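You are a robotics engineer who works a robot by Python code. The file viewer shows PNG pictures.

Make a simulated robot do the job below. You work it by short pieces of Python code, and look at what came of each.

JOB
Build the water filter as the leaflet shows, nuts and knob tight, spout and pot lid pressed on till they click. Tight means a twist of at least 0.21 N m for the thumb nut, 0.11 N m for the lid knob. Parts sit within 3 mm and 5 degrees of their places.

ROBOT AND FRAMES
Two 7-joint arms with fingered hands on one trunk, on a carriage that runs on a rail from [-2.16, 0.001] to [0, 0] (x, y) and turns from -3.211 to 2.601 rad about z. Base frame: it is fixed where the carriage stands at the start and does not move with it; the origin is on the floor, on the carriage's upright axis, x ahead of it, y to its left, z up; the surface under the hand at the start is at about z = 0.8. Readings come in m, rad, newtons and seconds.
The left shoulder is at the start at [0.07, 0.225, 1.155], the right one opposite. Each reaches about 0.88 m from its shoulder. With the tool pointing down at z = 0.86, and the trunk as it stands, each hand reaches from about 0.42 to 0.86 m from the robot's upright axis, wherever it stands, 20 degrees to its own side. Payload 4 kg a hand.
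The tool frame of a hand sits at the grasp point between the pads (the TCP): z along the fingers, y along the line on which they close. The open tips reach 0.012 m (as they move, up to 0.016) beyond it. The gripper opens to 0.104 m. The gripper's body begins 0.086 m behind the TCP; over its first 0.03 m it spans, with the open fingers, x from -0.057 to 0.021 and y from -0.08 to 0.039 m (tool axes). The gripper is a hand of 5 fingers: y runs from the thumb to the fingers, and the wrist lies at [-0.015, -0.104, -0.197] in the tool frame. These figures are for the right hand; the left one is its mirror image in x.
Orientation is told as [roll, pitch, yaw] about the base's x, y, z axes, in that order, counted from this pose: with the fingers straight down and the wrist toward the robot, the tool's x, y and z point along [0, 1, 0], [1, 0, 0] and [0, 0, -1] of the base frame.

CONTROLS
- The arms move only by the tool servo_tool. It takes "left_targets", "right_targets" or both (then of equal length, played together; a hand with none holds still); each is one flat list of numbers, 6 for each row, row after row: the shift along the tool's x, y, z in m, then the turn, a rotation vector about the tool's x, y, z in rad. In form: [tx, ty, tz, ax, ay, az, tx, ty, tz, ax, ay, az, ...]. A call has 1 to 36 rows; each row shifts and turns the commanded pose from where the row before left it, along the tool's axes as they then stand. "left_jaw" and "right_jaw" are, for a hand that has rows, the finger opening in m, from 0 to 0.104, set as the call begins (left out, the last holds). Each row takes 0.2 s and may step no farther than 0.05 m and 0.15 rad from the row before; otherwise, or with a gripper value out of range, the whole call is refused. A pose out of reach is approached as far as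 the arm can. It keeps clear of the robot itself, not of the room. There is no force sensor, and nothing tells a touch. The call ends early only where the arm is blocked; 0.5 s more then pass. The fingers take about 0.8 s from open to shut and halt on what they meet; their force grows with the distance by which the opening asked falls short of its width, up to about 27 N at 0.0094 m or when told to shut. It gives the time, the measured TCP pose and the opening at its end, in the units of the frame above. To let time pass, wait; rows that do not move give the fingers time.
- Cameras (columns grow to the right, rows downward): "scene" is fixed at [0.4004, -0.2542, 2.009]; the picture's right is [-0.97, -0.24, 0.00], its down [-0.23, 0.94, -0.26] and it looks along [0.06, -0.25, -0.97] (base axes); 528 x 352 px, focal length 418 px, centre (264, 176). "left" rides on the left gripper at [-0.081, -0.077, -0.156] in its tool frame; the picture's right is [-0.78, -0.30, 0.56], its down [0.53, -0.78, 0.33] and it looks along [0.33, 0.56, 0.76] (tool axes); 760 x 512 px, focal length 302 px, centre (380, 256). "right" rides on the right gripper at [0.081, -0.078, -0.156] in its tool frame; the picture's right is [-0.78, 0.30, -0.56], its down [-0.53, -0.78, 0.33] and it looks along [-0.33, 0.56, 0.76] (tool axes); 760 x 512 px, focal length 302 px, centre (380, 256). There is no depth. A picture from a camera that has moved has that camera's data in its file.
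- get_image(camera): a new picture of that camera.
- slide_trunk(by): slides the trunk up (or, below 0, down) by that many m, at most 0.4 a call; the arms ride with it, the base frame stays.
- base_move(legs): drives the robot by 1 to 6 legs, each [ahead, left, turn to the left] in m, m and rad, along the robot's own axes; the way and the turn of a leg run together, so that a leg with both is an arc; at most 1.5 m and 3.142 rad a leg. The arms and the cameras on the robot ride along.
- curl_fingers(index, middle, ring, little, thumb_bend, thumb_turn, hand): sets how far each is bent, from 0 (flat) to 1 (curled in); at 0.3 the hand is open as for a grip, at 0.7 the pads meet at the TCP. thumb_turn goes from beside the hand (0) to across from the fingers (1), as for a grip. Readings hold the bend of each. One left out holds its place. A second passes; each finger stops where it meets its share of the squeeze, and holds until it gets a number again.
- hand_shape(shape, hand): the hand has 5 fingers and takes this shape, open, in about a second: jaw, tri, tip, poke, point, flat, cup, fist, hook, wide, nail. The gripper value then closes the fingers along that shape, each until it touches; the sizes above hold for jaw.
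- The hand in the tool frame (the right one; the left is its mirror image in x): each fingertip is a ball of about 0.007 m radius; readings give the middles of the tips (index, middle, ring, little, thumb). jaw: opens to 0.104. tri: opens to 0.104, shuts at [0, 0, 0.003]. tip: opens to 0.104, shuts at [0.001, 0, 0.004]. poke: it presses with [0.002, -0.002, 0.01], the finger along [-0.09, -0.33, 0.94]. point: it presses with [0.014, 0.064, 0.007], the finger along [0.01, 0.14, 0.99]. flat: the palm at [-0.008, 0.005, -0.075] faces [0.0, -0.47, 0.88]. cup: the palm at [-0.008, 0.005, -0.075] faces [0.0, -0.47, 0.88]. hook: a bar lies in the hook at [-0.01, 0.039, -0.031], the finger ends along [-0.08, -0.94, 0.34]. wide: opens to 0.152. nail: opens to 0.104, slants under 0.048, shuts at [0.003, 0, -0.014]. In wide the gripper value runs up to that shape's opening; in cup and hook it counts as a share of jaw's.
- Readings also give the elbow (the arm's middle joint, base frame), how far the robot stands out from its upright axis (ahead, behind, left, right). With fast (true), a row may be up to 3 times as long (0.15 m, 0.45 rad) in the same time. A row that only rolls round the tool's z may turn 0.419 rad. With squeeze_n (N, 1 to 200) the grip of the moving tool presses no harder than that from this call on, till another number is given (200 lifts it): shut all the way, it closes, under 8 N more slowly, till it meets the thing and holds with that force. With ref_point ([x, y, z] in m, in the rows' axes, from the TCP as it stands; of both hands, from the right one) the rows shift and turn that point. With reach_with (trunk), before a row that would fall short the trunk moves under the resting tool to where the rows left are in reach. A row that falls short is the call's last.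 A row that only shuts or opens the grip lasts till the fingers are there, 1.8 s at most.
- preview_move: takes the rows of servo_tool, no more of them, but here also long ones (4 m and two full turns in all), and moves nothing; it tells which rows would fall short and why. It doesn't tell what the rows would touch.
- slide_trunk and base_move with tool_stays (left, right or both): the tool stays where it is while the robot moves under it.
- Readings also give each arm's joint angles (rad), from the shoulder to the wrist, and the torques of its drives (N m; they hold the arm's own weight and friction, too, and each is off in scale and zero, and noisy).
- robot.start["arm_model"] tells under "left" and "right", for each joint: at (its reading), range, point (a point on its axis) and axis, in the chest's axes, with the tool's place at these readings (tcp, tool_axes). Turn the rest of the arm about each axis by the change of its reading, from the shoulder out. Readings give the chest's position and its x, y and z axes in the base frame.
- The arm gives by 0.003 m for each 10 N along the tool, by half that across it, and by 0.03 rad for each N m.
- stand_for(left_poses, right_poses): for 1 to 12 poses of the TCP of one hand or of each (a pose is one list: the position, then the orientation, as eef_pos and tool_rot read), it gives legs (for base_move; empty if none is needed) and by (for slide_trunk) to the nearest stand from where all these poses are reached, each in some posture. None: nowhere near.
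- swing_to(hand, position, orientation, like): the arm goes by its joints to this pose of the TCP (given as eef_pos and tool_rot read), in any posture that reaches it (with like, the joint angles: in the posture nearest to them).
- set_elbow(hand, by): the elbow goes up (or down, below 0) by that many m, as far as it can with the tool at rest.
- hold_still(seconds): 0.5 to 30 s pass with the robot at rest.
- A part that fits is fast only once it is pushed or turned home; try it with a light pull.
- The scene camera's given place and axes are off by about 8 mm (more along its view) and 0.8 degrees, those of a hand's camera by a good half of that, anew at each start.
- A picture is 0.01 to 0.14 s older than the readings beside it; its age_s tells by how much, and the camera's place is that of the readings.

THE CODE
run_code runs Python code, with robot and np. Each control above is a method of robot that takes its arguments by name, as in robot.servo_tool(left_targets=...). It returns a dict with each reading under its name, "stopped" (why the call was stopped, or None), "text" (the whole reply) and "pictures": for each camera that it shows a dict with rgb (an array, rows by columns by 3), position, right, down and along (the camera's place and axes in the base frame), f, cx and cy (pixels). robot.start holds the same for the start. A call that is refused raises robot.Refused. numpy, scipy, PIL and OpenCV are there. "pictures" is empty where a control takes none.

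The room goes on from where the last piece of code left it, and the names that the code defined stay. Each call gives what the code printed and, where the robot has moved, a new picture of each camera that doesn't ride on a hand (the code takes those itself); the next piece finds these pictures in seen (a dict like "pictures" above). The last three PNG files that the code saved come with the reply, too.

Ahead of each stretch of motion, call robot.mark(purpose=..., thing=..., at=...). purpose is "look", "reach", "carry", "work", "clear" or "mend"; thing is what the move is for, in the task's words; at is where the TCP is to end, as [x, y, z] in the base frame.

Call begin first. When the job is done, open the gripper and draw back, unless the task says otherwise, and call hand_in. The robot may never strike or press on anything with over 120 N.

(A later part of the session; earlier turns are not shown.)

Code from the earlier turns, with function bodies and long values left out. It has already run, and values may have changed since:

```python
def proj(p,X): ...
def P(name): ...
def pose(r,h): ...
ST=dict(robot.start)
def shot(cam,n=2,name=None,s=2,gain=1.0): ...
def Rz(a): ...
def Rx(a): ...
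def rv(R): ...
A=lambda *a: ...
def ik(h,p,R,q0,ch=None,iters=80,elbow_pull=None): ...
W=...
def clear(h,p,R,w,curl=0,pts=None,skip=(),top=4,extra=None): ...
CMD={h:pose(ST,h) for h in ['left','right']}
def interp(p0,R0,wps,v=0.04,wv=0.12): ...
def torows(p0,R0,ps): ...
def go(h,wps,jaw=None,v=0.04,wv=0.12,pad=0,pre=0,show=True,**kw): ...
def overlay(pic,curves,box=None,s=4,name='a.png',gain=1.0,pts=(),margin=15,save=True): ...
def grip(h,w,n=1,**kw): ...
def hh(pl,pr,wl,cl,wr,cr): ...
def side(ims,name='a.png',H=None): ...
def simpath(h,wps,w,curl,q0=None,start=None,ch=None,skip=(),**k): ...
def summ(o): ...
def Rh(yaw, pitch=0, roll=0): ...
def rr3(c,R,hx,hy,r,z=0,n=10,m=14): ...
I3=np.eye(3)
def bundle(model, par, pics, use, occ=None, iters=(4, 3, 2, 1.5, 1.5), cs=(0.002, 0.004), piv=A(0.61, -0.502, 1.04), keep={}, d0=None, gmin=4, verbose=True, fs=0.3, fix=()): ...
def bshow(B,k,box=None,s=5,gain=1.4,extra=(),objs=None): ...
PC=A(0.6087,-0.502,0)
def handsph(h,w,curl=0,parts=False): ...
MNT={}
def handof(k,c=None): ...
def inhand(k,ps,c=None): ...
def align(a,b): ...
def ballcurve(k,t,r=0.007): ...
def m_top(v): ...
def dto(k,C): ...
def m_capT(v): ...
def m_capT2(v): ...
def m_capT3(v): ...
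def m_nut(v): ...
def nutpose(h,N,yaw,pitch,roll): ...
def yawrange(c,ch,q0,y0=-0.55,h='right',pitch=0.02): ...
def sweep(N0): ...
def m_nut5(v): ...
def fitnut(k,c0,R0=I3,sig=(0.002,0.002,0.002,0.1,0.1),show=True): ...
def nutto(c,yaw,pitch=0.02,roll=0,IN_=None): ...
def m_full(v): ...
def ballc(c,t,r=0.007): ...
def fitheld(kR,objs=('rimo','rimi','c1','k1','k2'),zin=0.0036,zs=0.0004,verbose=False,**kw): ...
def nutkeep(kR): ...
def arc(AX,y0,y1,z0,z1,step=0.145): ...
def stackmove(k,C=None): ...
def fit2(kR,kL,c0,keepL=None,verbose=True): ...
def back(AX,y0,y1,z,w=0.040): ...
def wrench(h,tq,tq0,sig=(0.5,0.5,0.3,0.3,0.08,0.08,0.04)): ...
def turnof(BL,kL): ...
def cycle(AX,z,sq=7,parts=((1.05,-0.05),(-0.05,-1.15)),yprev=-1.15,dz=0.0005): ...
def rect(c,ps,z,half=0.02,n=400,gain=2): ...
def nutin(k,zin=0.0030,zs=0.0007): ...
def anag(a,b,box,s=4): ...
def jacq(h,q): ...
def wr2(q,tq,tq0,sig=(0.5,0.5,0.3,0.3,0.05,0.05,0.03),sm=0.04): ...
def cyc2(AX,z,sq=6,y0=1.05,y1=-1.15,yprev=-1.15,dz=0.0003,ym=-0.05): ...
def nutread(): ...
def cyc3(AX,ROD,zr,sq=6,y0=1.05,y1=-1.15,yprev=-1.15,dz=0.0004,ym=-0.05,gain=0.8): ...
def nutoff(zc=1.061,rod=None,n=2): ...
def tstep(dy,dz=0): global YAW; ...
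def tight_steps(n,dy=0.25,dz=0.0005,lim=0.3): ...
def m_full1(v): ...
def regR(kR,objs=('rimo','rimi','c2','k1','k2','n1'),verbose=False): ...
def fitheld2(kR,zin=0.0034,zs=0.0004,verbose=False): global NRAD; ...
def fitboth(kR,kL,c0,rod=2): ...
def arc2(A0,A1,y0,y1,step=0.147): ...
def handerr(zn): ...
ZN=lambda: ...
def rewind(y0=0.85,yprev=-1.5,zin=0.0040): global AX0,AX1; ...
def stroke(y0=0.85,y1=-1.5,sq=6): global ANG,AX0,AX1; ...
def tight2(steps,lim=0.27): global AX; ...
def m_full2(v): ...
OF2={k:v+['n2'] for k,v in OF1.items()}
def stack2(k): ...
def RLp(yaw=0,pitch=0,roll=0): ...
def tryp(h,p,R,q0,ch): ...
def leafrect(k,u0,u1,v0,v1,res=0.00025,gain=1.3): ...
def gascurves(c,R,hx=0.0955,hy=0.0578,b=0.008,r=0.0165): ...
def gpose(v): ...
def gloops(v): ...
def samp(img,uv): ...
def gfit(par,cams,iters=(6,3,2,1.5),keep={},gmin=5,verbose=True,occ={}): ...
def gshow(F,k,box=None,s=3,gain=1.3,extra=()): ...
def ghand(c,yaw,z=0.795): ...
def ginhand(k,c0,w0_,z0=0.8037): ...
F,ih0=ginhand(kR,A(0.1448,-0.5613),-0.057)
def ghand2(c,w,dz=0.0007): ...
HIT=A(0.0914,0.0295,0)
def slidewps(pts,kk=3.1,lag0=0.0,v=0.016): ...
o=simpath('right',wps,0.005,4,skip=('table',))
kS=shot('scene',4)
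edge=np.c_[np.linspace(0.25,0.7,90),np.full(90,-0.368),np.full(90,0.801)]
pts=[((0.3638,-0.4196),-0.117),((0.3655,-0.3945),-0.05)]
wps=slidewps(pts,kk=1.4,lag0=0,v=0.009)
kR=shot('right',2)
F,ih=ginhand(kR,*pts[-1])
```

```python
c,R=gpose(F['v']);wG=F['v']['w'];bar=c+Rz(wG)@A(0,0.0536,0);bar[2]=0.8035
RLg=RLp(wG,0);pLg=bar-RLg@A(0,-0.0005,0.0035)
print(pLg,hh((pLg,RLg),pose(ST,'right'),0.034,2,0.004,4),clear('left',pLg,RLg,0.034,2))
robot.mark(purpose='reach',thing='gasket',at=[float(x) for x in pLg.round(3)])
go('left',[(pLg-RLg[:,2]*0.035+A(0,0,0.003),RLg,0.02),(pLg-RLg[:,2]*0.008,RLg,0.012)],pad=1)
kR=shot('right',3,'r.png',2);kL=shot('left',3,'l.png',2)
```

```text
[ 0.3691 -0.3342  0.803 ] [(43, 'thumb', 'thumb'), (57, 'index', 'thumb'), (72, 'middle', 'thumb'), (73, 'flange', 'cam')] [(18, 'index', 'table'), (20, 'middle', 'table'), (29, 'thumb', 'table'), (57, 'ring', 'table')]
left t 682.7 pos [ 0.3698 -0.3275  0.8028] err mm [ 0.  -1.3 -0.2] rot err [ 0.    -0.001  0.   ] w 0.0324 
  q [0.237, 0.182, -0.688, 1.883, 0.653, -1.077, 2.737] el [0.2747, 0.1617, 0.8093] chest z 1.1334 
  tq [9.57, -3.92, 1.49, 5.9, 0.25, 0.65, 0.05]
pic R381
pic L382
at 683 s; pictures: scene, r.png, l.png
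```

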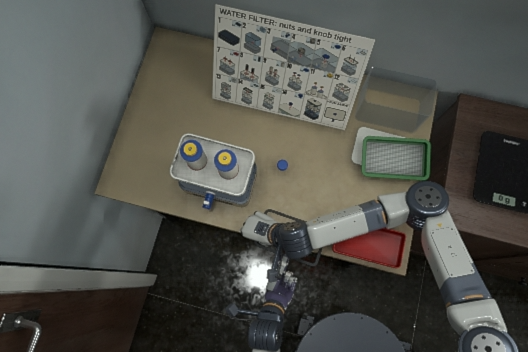

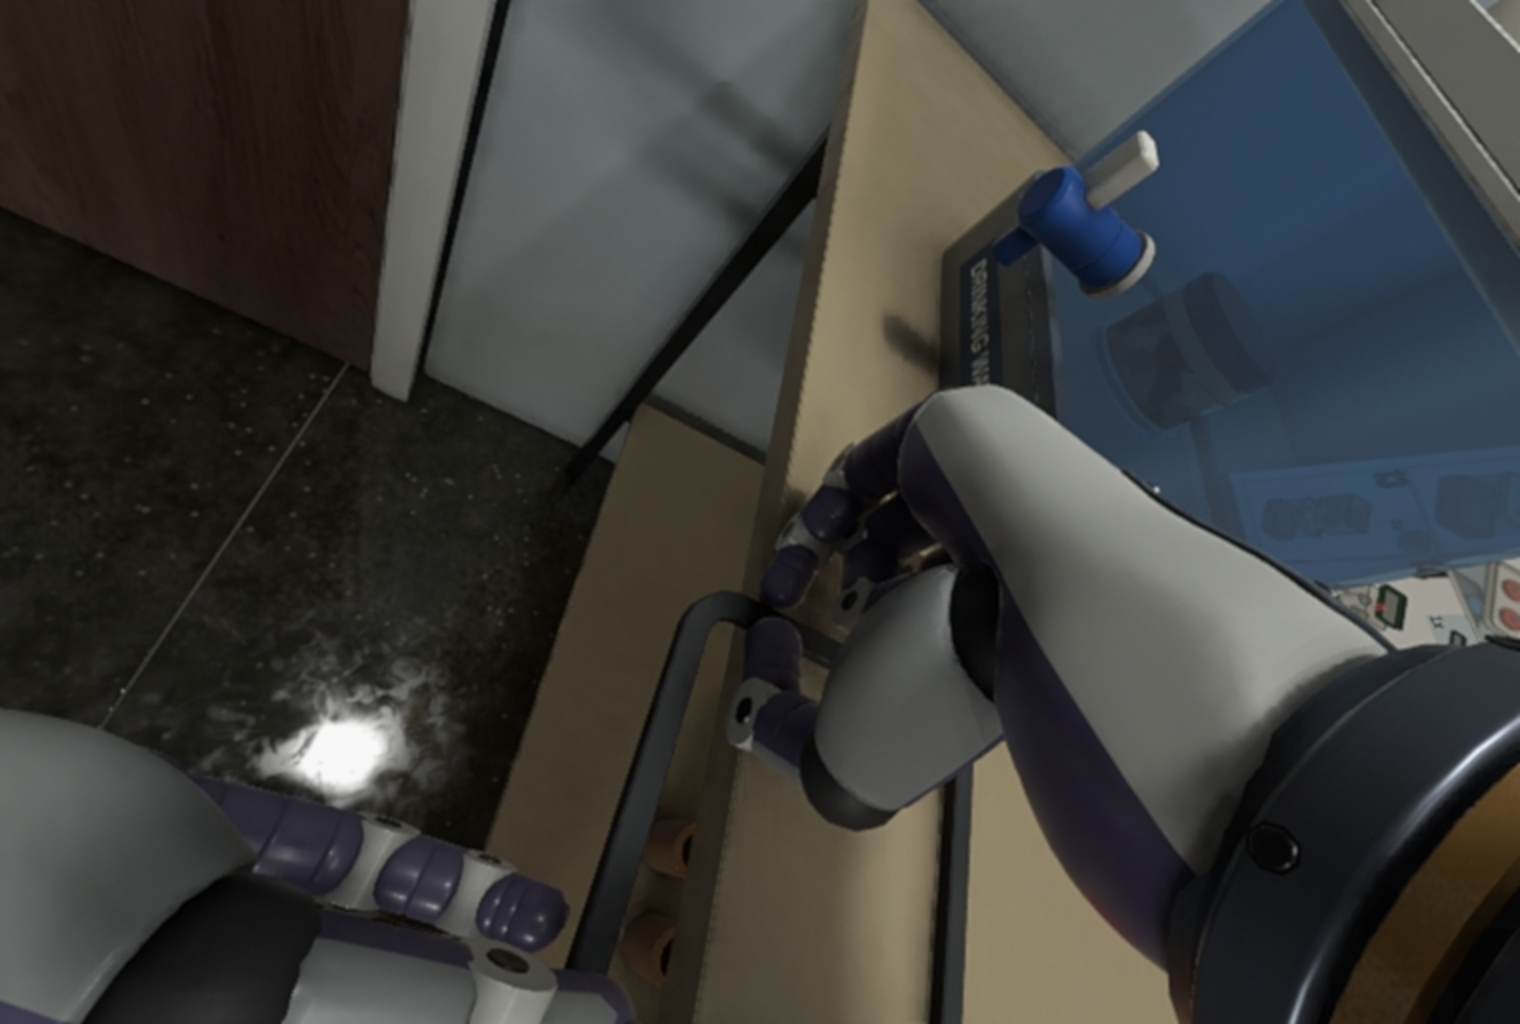

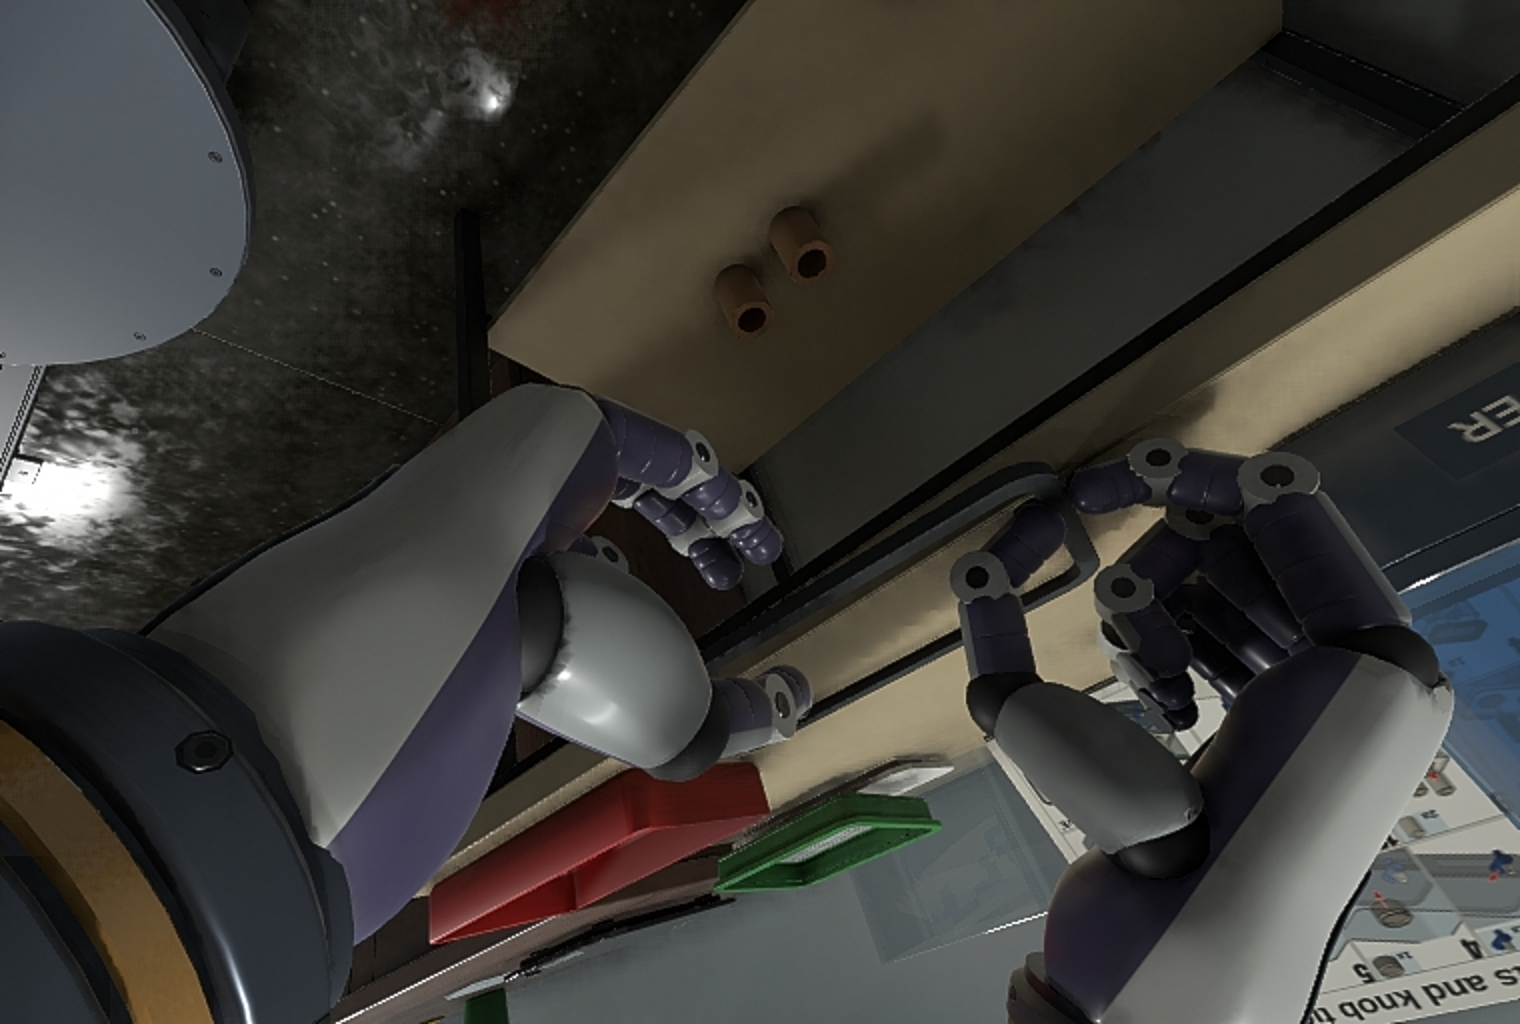

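```python
F,ih=ginhand(kR,A(0.3644,-0.3911),-0.083);cR=P(kR);cl=P(kL)
pl,Rl=handof(kL);tl=np.array(ST['left_fingertips']);tw=tl@Rl.T+pl;print(tl[[0,1,4]],tw[[0,1,4]])
pr,Rr=handof(kR);tr=np.array(ST['right_fingertips'])[[0,4]]@Rr.T+pr
L=gloops(F['v'])
im1=overlay(cR,[ballc(cR,t) for t in tw[[0,4]]]+[L[0],L[2]],box=(220,410,340,512),s=8,save=False,gain=2)
im2=overlay(cl,[L[0],L[1],L[2]]+[ballc(cl,t) for t in list(tw[[0,1,4]])+list(tr)],box=(335,215,575,375),s=5,save=False,gain=2)
side([im1,im2],'a.png',750)
c,R=gpose(F['v']);print('bar in left hand',Rl.T@(c+R@A(0,0.0536,0)-pl)*1000,(Rl.T@R).round(3))
```

```text
x=0.3634±0.0001  y=-0.3898±0.0002  z=0.8048±0.0003  w=-0.0835±0.0033  bb=-0.0035±0.0059 n [36, 37] res 0.15
[[-0.009   0.0239  0.0041]
 [ 0.0078  0.0237  0.0042]
 [ 0.0001 -0.0255  0.0027]] [[ 0.3773 -0.3328  0.7787]
 [ 0.3605 -0.3316  0.7788]
 [ 0.3682 -0.3307  0.8281]]
bar in left hand [ 0.0242 -2.2779  8.3404] [[-1.    -0.002  0.002]
 [-0.002  0.001 -1.   ]
 [ 0.002 -1.    -0.001]]
at 683 s; pictures: a.png
```

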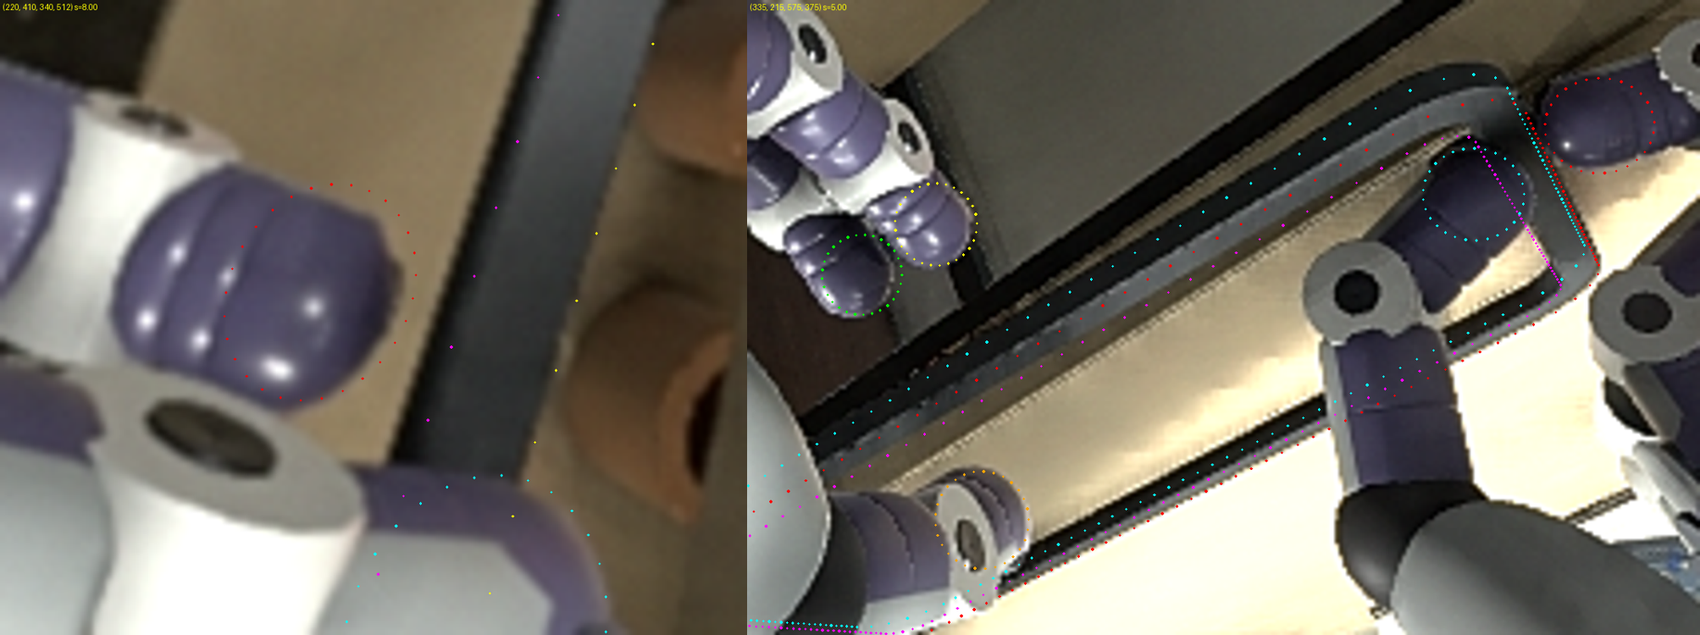

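```python
p,R=CMD['left']
go('left',[(p+R[:,2]*0.0052+A(0,0,0.0003),R,0.004)],jaw=0.022,show=False)
grip('left',0.0,squeeze_n=14)
kR=shot('right',2);kL=shot('left',2)
side([overlay(kR,[],box=(220,410,340,512),s=7,save=False,gain=2),overlay(kL,[],box=(335,215,575,375),s=5,save=False,gain=2)],'a.png',700)
F,ih=ginhand(kR,A(0.3644,-0.3911),-0.083)
```

```text
left t 685.3 pos [ 0.3708 -0.3325  0.8007] err mm [ 1.5 -1.1 -2.6] rot err [ 0.002 -0.003  0.001] w 0.002 
  q [0.244, 0.168, -0.693, 1.869, 0.644, -1.077, 2.738] el [0.2751, 0.158, 0.8091] chest z 1.1334 
  tq [9.36, -4.5, 1.43, 6.25, 0.41, 0.77, -0.04]
  tips [[-0.0085, 0.0079, 0.0035], [0.0088, 0.007, 0.0031], [0.0249, -0.0061, -0.0614], [0.036, -0.0067, -0.0668], [0.0001, -0.0092, 0.0015]] [0.69, 0.7, 0.99, 1.0, 0.69, 1.0]
pic R383
pic L384
x=0.3643±0.0002  y=-0.3902±0.0002  z=0.8022±0.0003  w=-0.0881±0.0036  bb=-0.0058±0.0067 n [35, 40] res 0.17
at 685 s; pictures: scene, a.png
```

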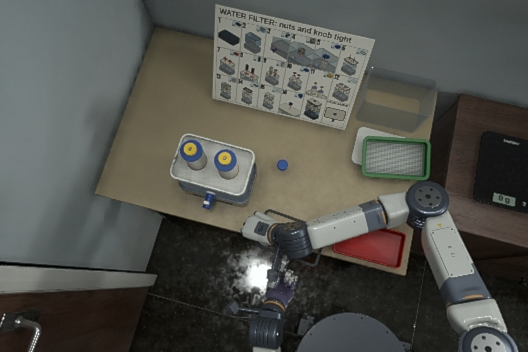

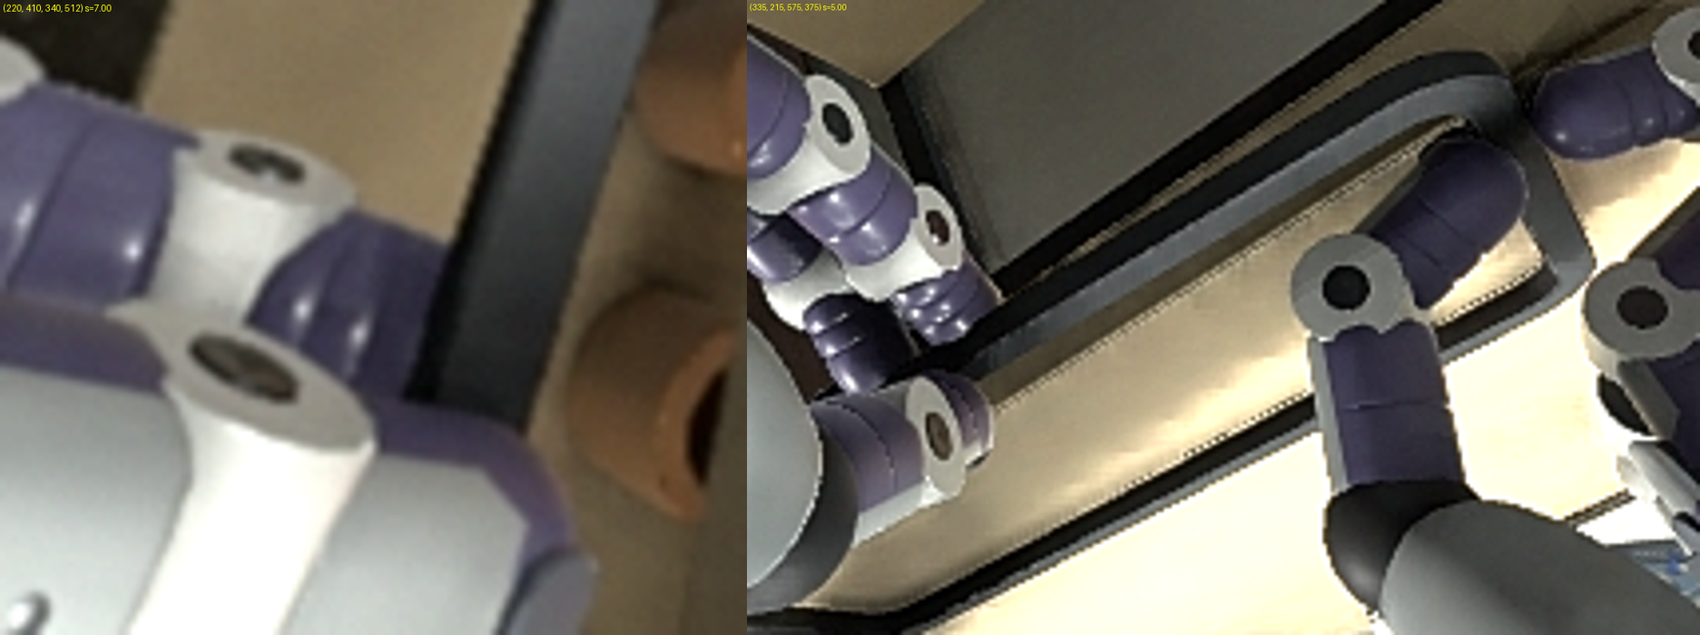

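```python
W['spout']
p,R=CMD['right']
PRw=(A(0.555,-0.64,1.03),Rh(0.3,0.0))
wr=[(p+A(0,0,0.003),R),(p+A(-0.005,-0.003,0.03),R,0.015),(A(0.44,-0.46,0.90),Rh(-0.05)),(A(0.44,-0.58,0.98),Rh(0.15)),(A(0.50,-0.635,1.02),Rh(0.28)),PRw]
o=simpath('right',wr,0.02,4,skip=('table',));summ(o);print([t[5] for t in o])
print(min(hh(pose(ST,'left'),(t[0],t[1]),0.002,2,0.02,4)[0] for t in o))
for y in(0.3,0,-0.3):
  for xx,yy in((0.555,-0.64),(0.52,-0.62),(0.47,-0.58)):
    pp=A(xx,yy,1.03);RR=Rh(y);q,ep,er,pts=ik('right',pp,RR,o[-1][2],None)
    cp=pp+RR@MNT['right'][0];Rc_=RR@MNT['right'][1];c=dict(position=cp,right=Rc_[:,0],down=Rc_[:,1],along=Rc_[:,2],f=302,cx=380,cy=256)
    for k_ in P(kR):c.setdefault(k_,P(kR)[k_])
    uv=proj(c,rr3(PC,I3,0.1,0.063,0.02,0.975));print(y,xx,yy,round(ep,4),q.round(2),cp.round(3),uv.min(0).round(),uv.max(0).round(),clear('right',pp,RR,0.02,4,pts,(),1))
```

```text
n 15 min clear (17, 'index', 'plate') maxerr 0.0244 max dq 0.46 q4max 1.82 end q [ 1.65  0.36 -1.15  0.3   1.66 -1.33 -0.89] el [ 0.19 -0.48  1.17] min el z 1.008
[(42, 'ring', 'base'), (44, 'ring', 'base'), (46, 'ring', 'base'), (36, 'palm', 'plate'), (25, 'index', 'tank'), (19, 'index', 'plate'), (17, 'index', 'plate'), (17, 'index', 'plate'), (26, 'index', 'plate'), (42, 'index', 'plate'), (47, 'index', 'plate'), (61, 'index', 'plate'), (81, 'index', 'plate'), (86, 'index', 'plate'), (91, 'index', 'plate')]
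(44, 'index', 'thumb')
0.3 0.555 -0.64 0.0244 [ 1.65  0.36 -1.17  0.3   1.67 -1.33 -0.89] [ 0.456 -0.585  1.186] [74. 70.] [374. 281.] [(91, 'index', 'plate')]
0.3 0.52 -0.62 0.0 [ 1.62  0.47 -1.15  0.51  1.66 -1.36 -0.79] [ 0.421 -0.565  1.186] [159.  79.] [402. 270.] [(70, 'index', 'core1')]
0.3 0.47 -0.58 0.0 [ 1.53  0.74 -1.15  1.09  1.65 -1.32 -0.48] [ 0.371 -0.525  1.186] [259.  98.] [442. 268.] [(51, 'index', 'core1')]
0 0.555 -0.64 0.0004 [ 1.68  0.29 -1.21  0.21  1.58 -1.22 -0.64] [ 0.476 -0.558  1.186] [-24.  52.] [330. 325.] [(94, 'index', 'plate')]
0 0.52 -0.62 0.0 [ 1.6   0.59 -1.23  0.81  1.53 -1.22 -0.31] [ 0.441 -0.538  1.186] [83. 53.] [359. 291.] [(81, 'index', 'plate')]
0 0.47 -0.58 0.0001 [ 1.55  0.8  -1.23  1.25  1.5  -1.23 -0.07] [ 0.391 -0.498  1.186] [206.  63.] [401. 264.] [(60, 'index', 'core1')]
-0.3 0.555 -0.64 0.0 [ 1.65  0.45 -1.32  0.61  1.41 -1.14 -0.06] [ 0.504 -0.539  1.186] [-111.   53.] [279. 378.] [(91, 'thumb', 'plate')]
-0.3 0.52 -0.62 0.0 [ 1.62  0.63 -1.32  0.97  1.36 -1.18  0.13] [ 0.469 -0.519  1.186] [10. 40.] [308. 322.] [(81, 'thumb', 'plate')]
-0.3 0.47 -0.58 0.0 [ 1.59  0.81 -1.31  1.36  1.31 -1.23  0.34] [ 0.419 -0.479  1.186] [149.  35.] [351. 266.] [(71, 'index', 'core1')]
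at 685 s; pictures: none, as the robot has not moved
```

```python
PRw=(A(0.515,-0.622,1.03),Rh(0.05,0.0))
wr=[(p+A(0,0,0.003),R),(p+A(-0.005,-0.003,0.03),R,0.015),(A(0.425,-0.46,0.90),Rh(-0.08)),(A(0.425,-0.57,0.98),Rh(0.0)),(A(0.47,-0.62,1.02),Rh(0.05)),PRw]
o=simpath('right',wr,0.02,4,skip=('table',));summ(o)
assert min(t[5][0] for t in o)>=25 and max(t[3] for t in o)<0.001
robot.mark(purpose='clear',thing='gasket',at=[0.515,-0.622,1.03])
go('right',wr,jaw=0.02,pre=2)
robot.mark(purpose='carry',thing='gasket',at=[0.609,-0.451,1.0])
pl_,Rl_=CMD['left']
go('left',[(pl_+A(0,0,0.022),Rl_,0.008)],pad=1);print(ST['left_fingertips'])
kL=shot('left',3,'l.png',2);kR=shot('right',3,'r.png',2)
```

```text
n 14 min clear (32, 'index', 'plate') maxerr 0.0 max dq 0.23 q4max 1.83 end q [ 1.57  0.58 -1.15  0.8   1.5  -1.26 -0.39] el [ 0.13 -0.52  1.14] min el z 1.008
right t 689.6 pos [ 0.5141 -0.6215  1.0295] err mm [-0.9  0.5 -0.5] rot err [0.001 0.006 0.002] w 0.0204 
  q [1.566, 0.581, -1.134, 0.798, 1.492, -1.276, -0.386] el [0.1271, -0.5249, 1.1365] chest z 1.13 
  tq [19.83, 1.3, 4.21, 2.86, 0.19, 0.93, 0.03]
left t 690.5 pos [ 0.3698 -0.3322  0.8245] err mm [ 0.5 -0.8 -0.8] rot err [ 0.002 -0.002  0.001] w 0.001 
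  q [0.267, 0.159, -0.681, 1.916, 0.641, -1.141, 2.775] el [0.282, 0.1487, 0.8108] chest z 1.13 
  tq [9.74, -4.67, 1.69, 5.91, 0.37, 0.76, -0.02]
[[-0.0079, 0.0066, 0.0036], [0.0088, 0.007, 0.0031], [0.0251, -0.0038, -0.0664], [0.0369, -0.0048, -0.071], [0.0004, -0.0092, 0.0033]]
pic L385
pic R386
at 691 s; pictures: scene, l.png, r.png
```

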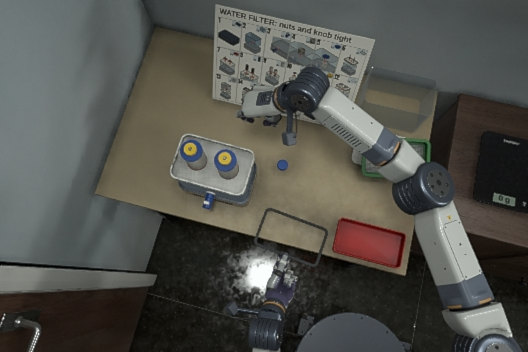

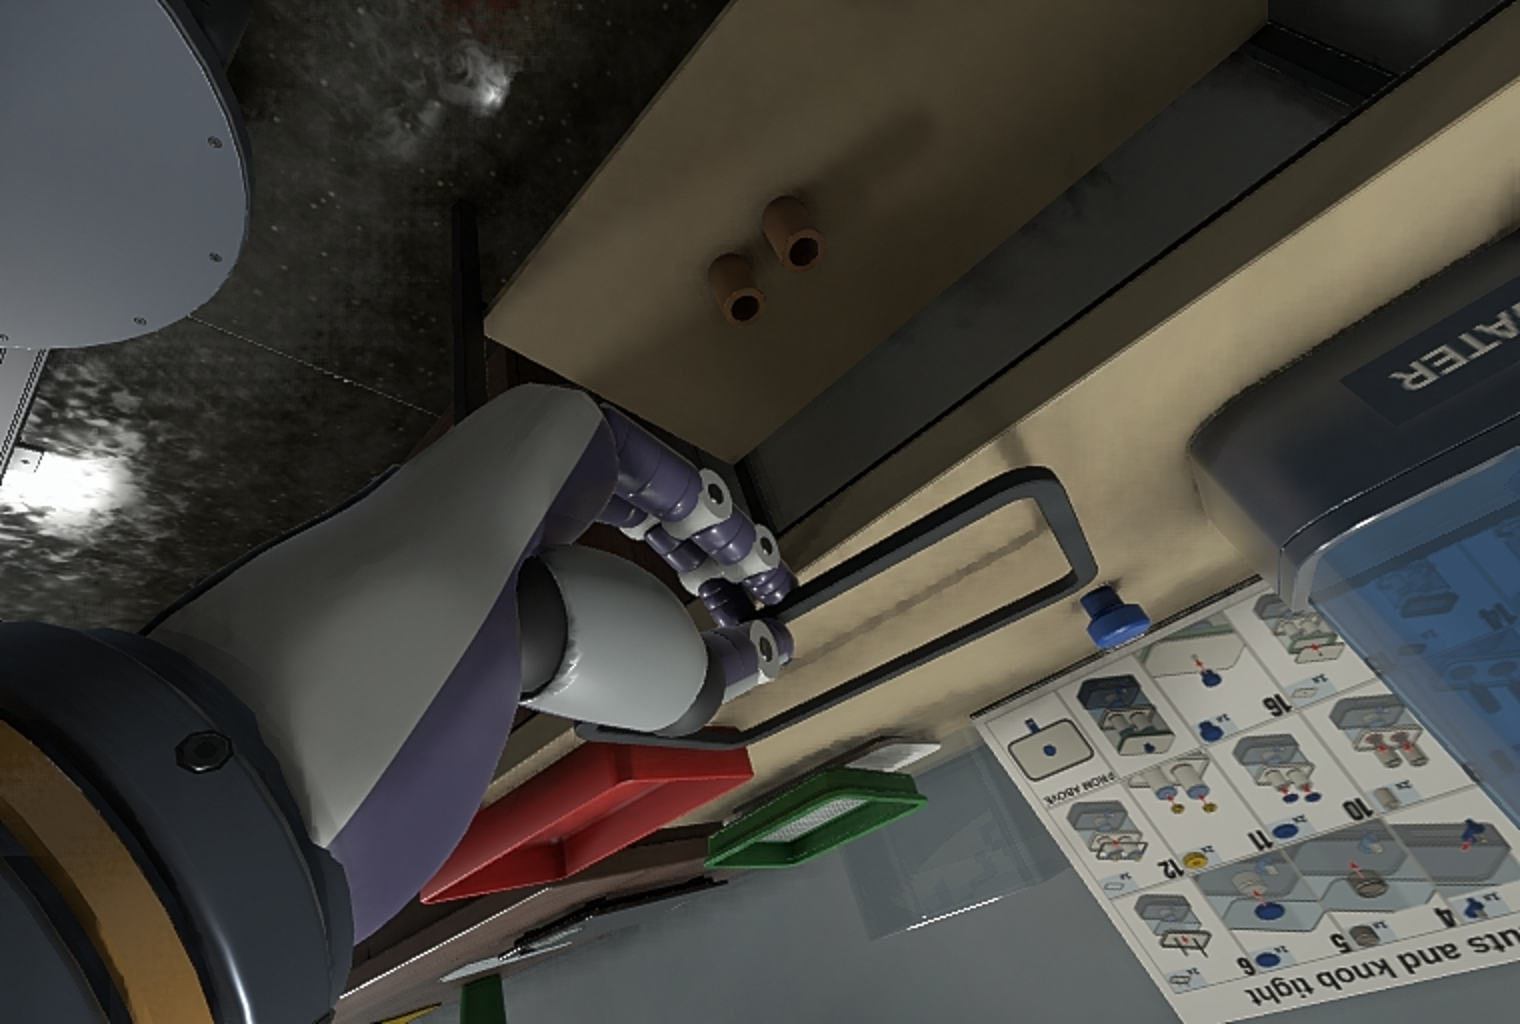

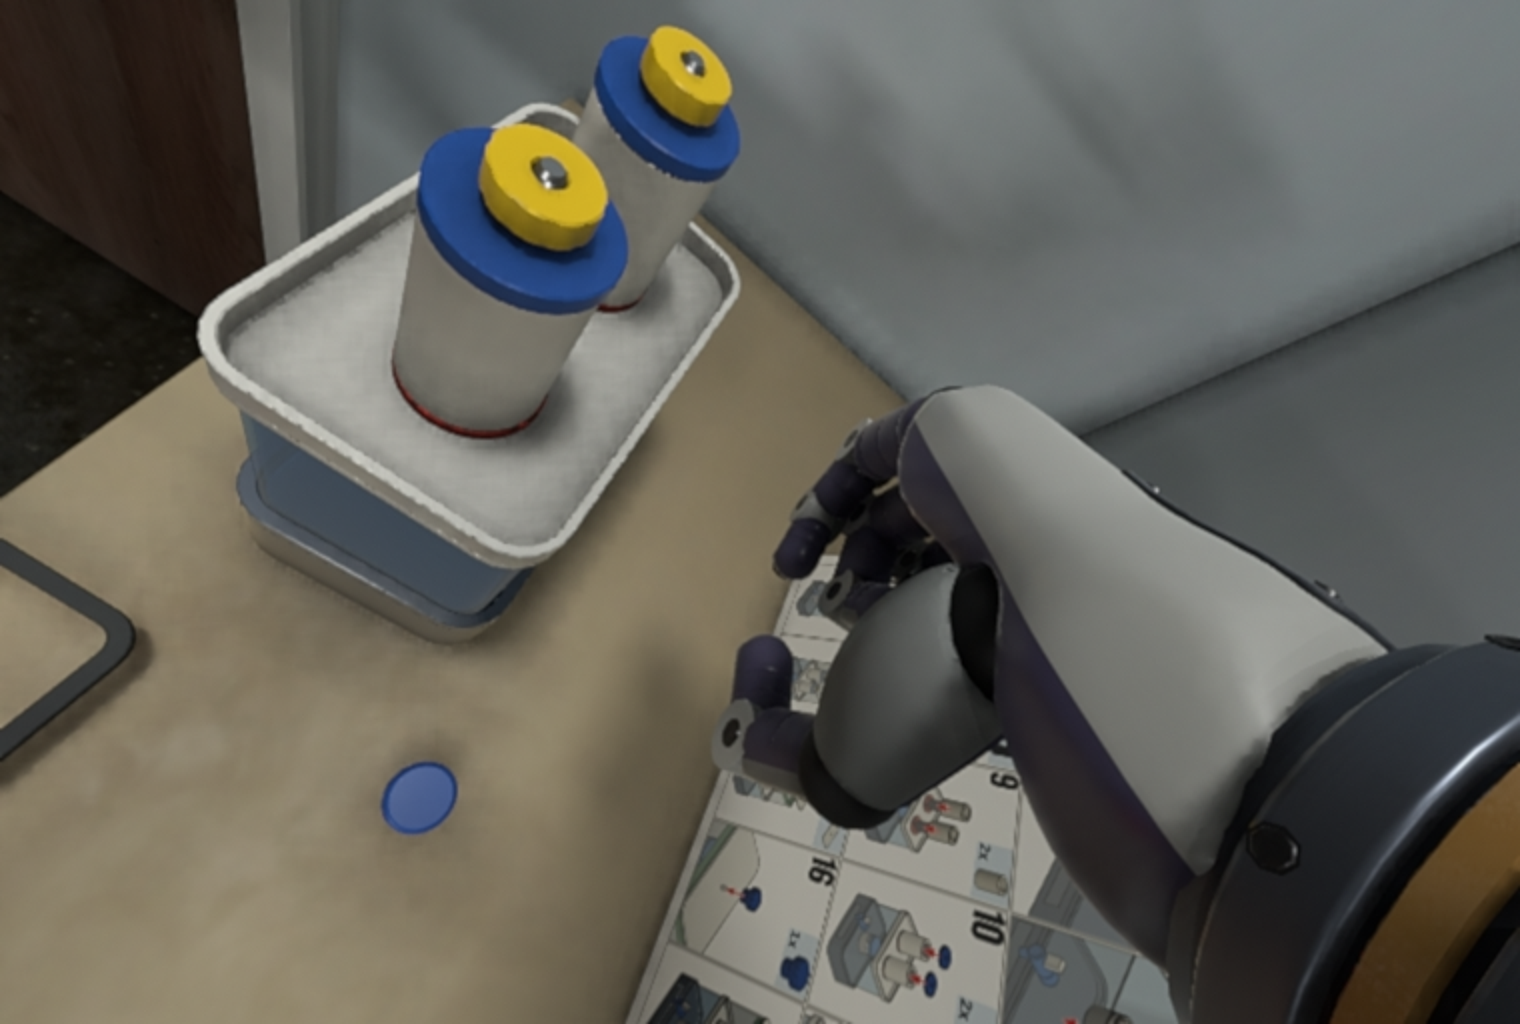

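```python
def gleft(k,ihg,verbose=True,cam=None):
    c=cam or P(k);p,R=handof(k,c);c0=p+R@ihg[0];Rg=R@ihg[1];w=np.arctan2(Rg[1,0],Rg[0,0]);r=rv(Rz(-w)@Rg)
    kp=lambda uv,nr:~((uv[:,0]<400)&(uv[:,0]>250)&(uv[:,1]<366)&(uv[:,1]>190))
    F=gfit(dict(x=(c0[0],0.002),y=(c0[1],0.002),z=(c0[2],0.004),w=(w,0.02),a=(r[0],0.06),bb=(r[1],0.03)),{k:c},iters=(6,4,2.5,1.5,1.5),keep={k:kp},verbose=verbose)
    ih=inhand(k,gpose(F['v']),c);bar=ih[0]+ih[1]@A(0,0.0536,0)
    print('in hand: centre',(ih[0]*1000).round(1),'bar',(bar*1000).round(1),'rot',rv(RLp()@ih[1]).round(3))
    return F,ih
IHG=(A(0,-0.001,0.0571),RLp().T)
F,IHG=gleft(kL,IHG)
BR=bundle(m_full2,dict(kz=(1.0477,0.0001),k1x=(0,0.0005),k1y=(0,0.0005),k2x=(0,0.0005),k2y=(-0.0007,0.0005)),[kR],{kR:['rimo','rimi','c1','c2','k1','k2','n1','n2']},OF2,d0={kR:np.r_[0.001,0,0,0,0,0.016]},cs=(0.002,0.01))
CR=BR['C'][kR]
side([gshow(F,kL),bshow(BR,kR,objs=['rimo','n1','n2'])],'a.png',650)
```

```text
x=0.3635±0.0001  y=-0.3956±0.0005  z=0.8232±0.0001  w=-0.1008±0.0020  a=-0.0195±0.0011  bb=-0.0354±0.0014 n [145, 96] res 0.39
in hand: centre [ 0.4  1.2 64.2] bar [-0.6  2.3 10.7] rot [-0.022 -0.033 -0.018]
kz=1.0477±0.0002  k1x=0.0001±0.0001  k1y=0.0005±0.0001  k2x=-0.0001±0.0003  k2y=-0.0006±0.0001
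{'R386': [-1.2, 0.1, -2.0, 1.2, 2.1, 22.4]} [('R386', 'rimo', 164, 0.12), ('R386', 'rimi', 159, 0.22), ('R386', 'c1', 47, 0.37), ('R386', 'c2', 48, 0.17), ('R386', 'k1', 151, 0.21), ('R386', 'k2', 112, 0.23), ('R386', 'n1', 130, 0.14), ('R386', 'n2', 97, 0.22)]
at 691 s; pictures: a.png
```

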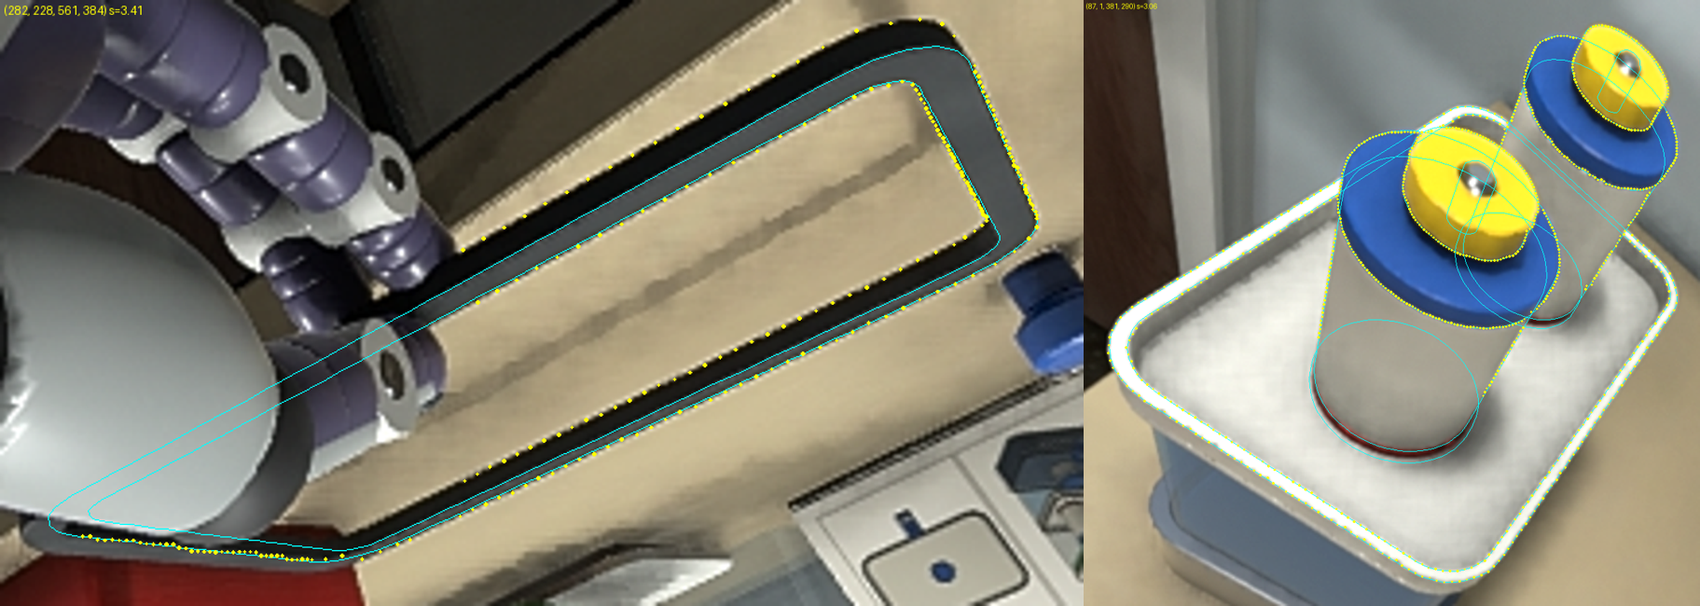

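```python
def redcam(c):
    c=dict(c);c['rgb']=np.repeat(c['rgb'][...,:1],3,-1);return c
F,IHG=gleft(kL,(A(0,-0.001,0.0571),RLp().T),cam=redcam(P(kL)))
side([gshow(F,kL)],'a.png',650)
SW=-0.019
def lpose(c,Rg,ih=None):
    ih=ih or IHG;R=Rg@ih[1].T;return np.array(c)-R@ih[0],R
pl_,Rl_=CMD['left']
hovL=lpose(A(PC[0]-0.001,PC[1],1.09),Rz(SW)@Rx(0.05))
wl=[(pl_+A(0,-0.01,0.06),Rl_,0.03),(A(0.375,-0.36,1.0),Rl_),(A(0.42,-0.365,1.085),Rl_),(A(0.54,-0.40,1.108),hovL[1]),(hovL[0]+A(-0.01,0.01,0.012),hovL[1],0.03),hovL+(0.02,)]
ol=simpath('left',wl,0.002,2,skip=('table',));summ(ol)
Gp=rr3(IHG[0],IHG[1],0.0951,0.0575,0.0164)
print([min((round(1000*W[n](Gp@t[1].T+t[0]).min()),n) for n in('plate','tank','base','core1','core2','nutA','nutB','rod1','rod2','tray')) for t in ol])
SR=handsph('right',0.02,4);SRw=np.vstack([np.c_[v[:,:3]@pose(ST,'right')[1].T+pose(ST,'right')[0],v[:,3]] for v in SR.values()])
print([round(1000*(np.linalg.norm((Gp@t[1].T+t[0])[:,None]-SRw[None,:,:3],axis=-1)-SRw[:,3]).min()) for t in ol])
ps=interp(*CMD['left'],wl+[lpose(A(PC[0],PC[1],0.985),Rz(SW)@Rx(0.33))],v=0.1,wv=0.4)
print(robot.preview_move(left_targets=torows(*CMD['left'],ps))['text'][:500])
```

```text
x=0.3635±0.0001  y=-0.3958±0.0005  z=0.8232±0.0001  w=-0.1009±0.0020  a=-0.0195±0.0011  bb=-0.0351±0.0014 n [145, 96] res 0.38
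in hand: centre [ 0.4  1.2 64.4] bar [-0.7  2.4 10.8] rot [-0.022 -0.033 -0.018]
n 17 min clear (47, 'middle', 'core1') maxerr 0.0001 max dq 0.13 q4max 2.02 end q [ 1.23 -0.2  -0.18  0.99  0.68 -1.53  2.6 ] el [ 0.41 -0.05  1.04] min el z 0.805
[(31, 'tray'), (47, 'tray'), (59, 'base'), (57, 'tank'), (49, 'plate'), (54, 'plate'), (64, 'plate'), (52, 'core1'), (51, 'core1'), (28, 'nutA'), (23, 'rod1'), (28, 'nutA'), (32, 'nutA'), (30, 'rod2'), (34, 'nutB'), (42, 'nutB'), (42, 'nutB')]
[251, 234, 217, 187, 159, 137, 126, 119, 94, 89, 84, 77, 72, 70, 62, 53, 48]
every row is in reach
left fingertips at the last pose, as now bent (base frame): [[0.617, -0.444, 0.999], [0.6, -0.443, 1.0], [0.584, -0.383, 1.035], [0.572, -0.378, 1.038], [0.608, -0.449, 1.015]]
at 691 s; pictures: scene, a.png
```

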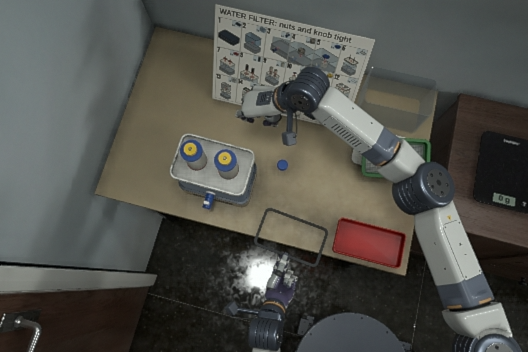

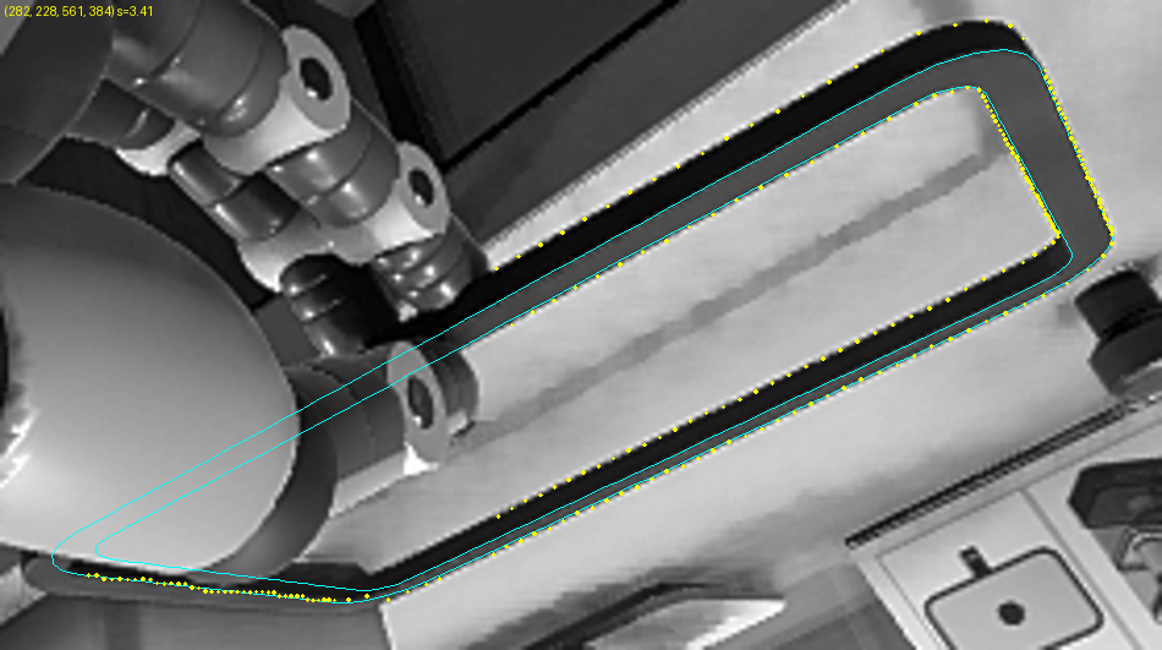

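```python
IHG=(A(0,-0.001,0.0571),RLp().T)
hovL=lpose(A(PC[0]-0.002,PC[1],1.09),Rz(SW)@Rx(0.05))
wl=[(pl_+A(0,-0.01,0.06),Rl_,0.03),(A(0.375,-0.36,1.0),Rl_),(A(0.42,-0.365,1.085),Rl_),(A(0.54,-0.40,1.108),hovL[1]),(hovL[0]+A(-0.01,0.01,0.012),hovL[1],0.03),hovL+(0.02,)]
go('left',wl,pad=1);print(ST['left_fingertips'])
kL=shot('left',3,'l.png',2);kR=shot('right',3,'r.png',2)
```

```text
left t 694.3 pos [ 0.608  -0.446   1.0911] err mm [ 0.2 -1.1 -0.8] rot err [-0.004  0.    -0.007] w 0.001 
  q [1.276, -0.033, -0.539, 0.981, 1.025, -1.342, 2.674] el [0.4473, -0.0131, 1.0489] chest z 1.1325 
  tq [19.01, -2.61, 3.01, 4.79, 0.38, 0.76, -0.04]
[[-0.0079, 0.0058, 0.0047], [0.0088, 0.007, 0.0031], [0.0251, -0.0038, -0.0664], [0.0369, -0.0048, -0.071], [0.0004, -0.0092, 0.0033]]
pic L387
pic R388
at 694 s; pictures: scene, l.png, r.png
```

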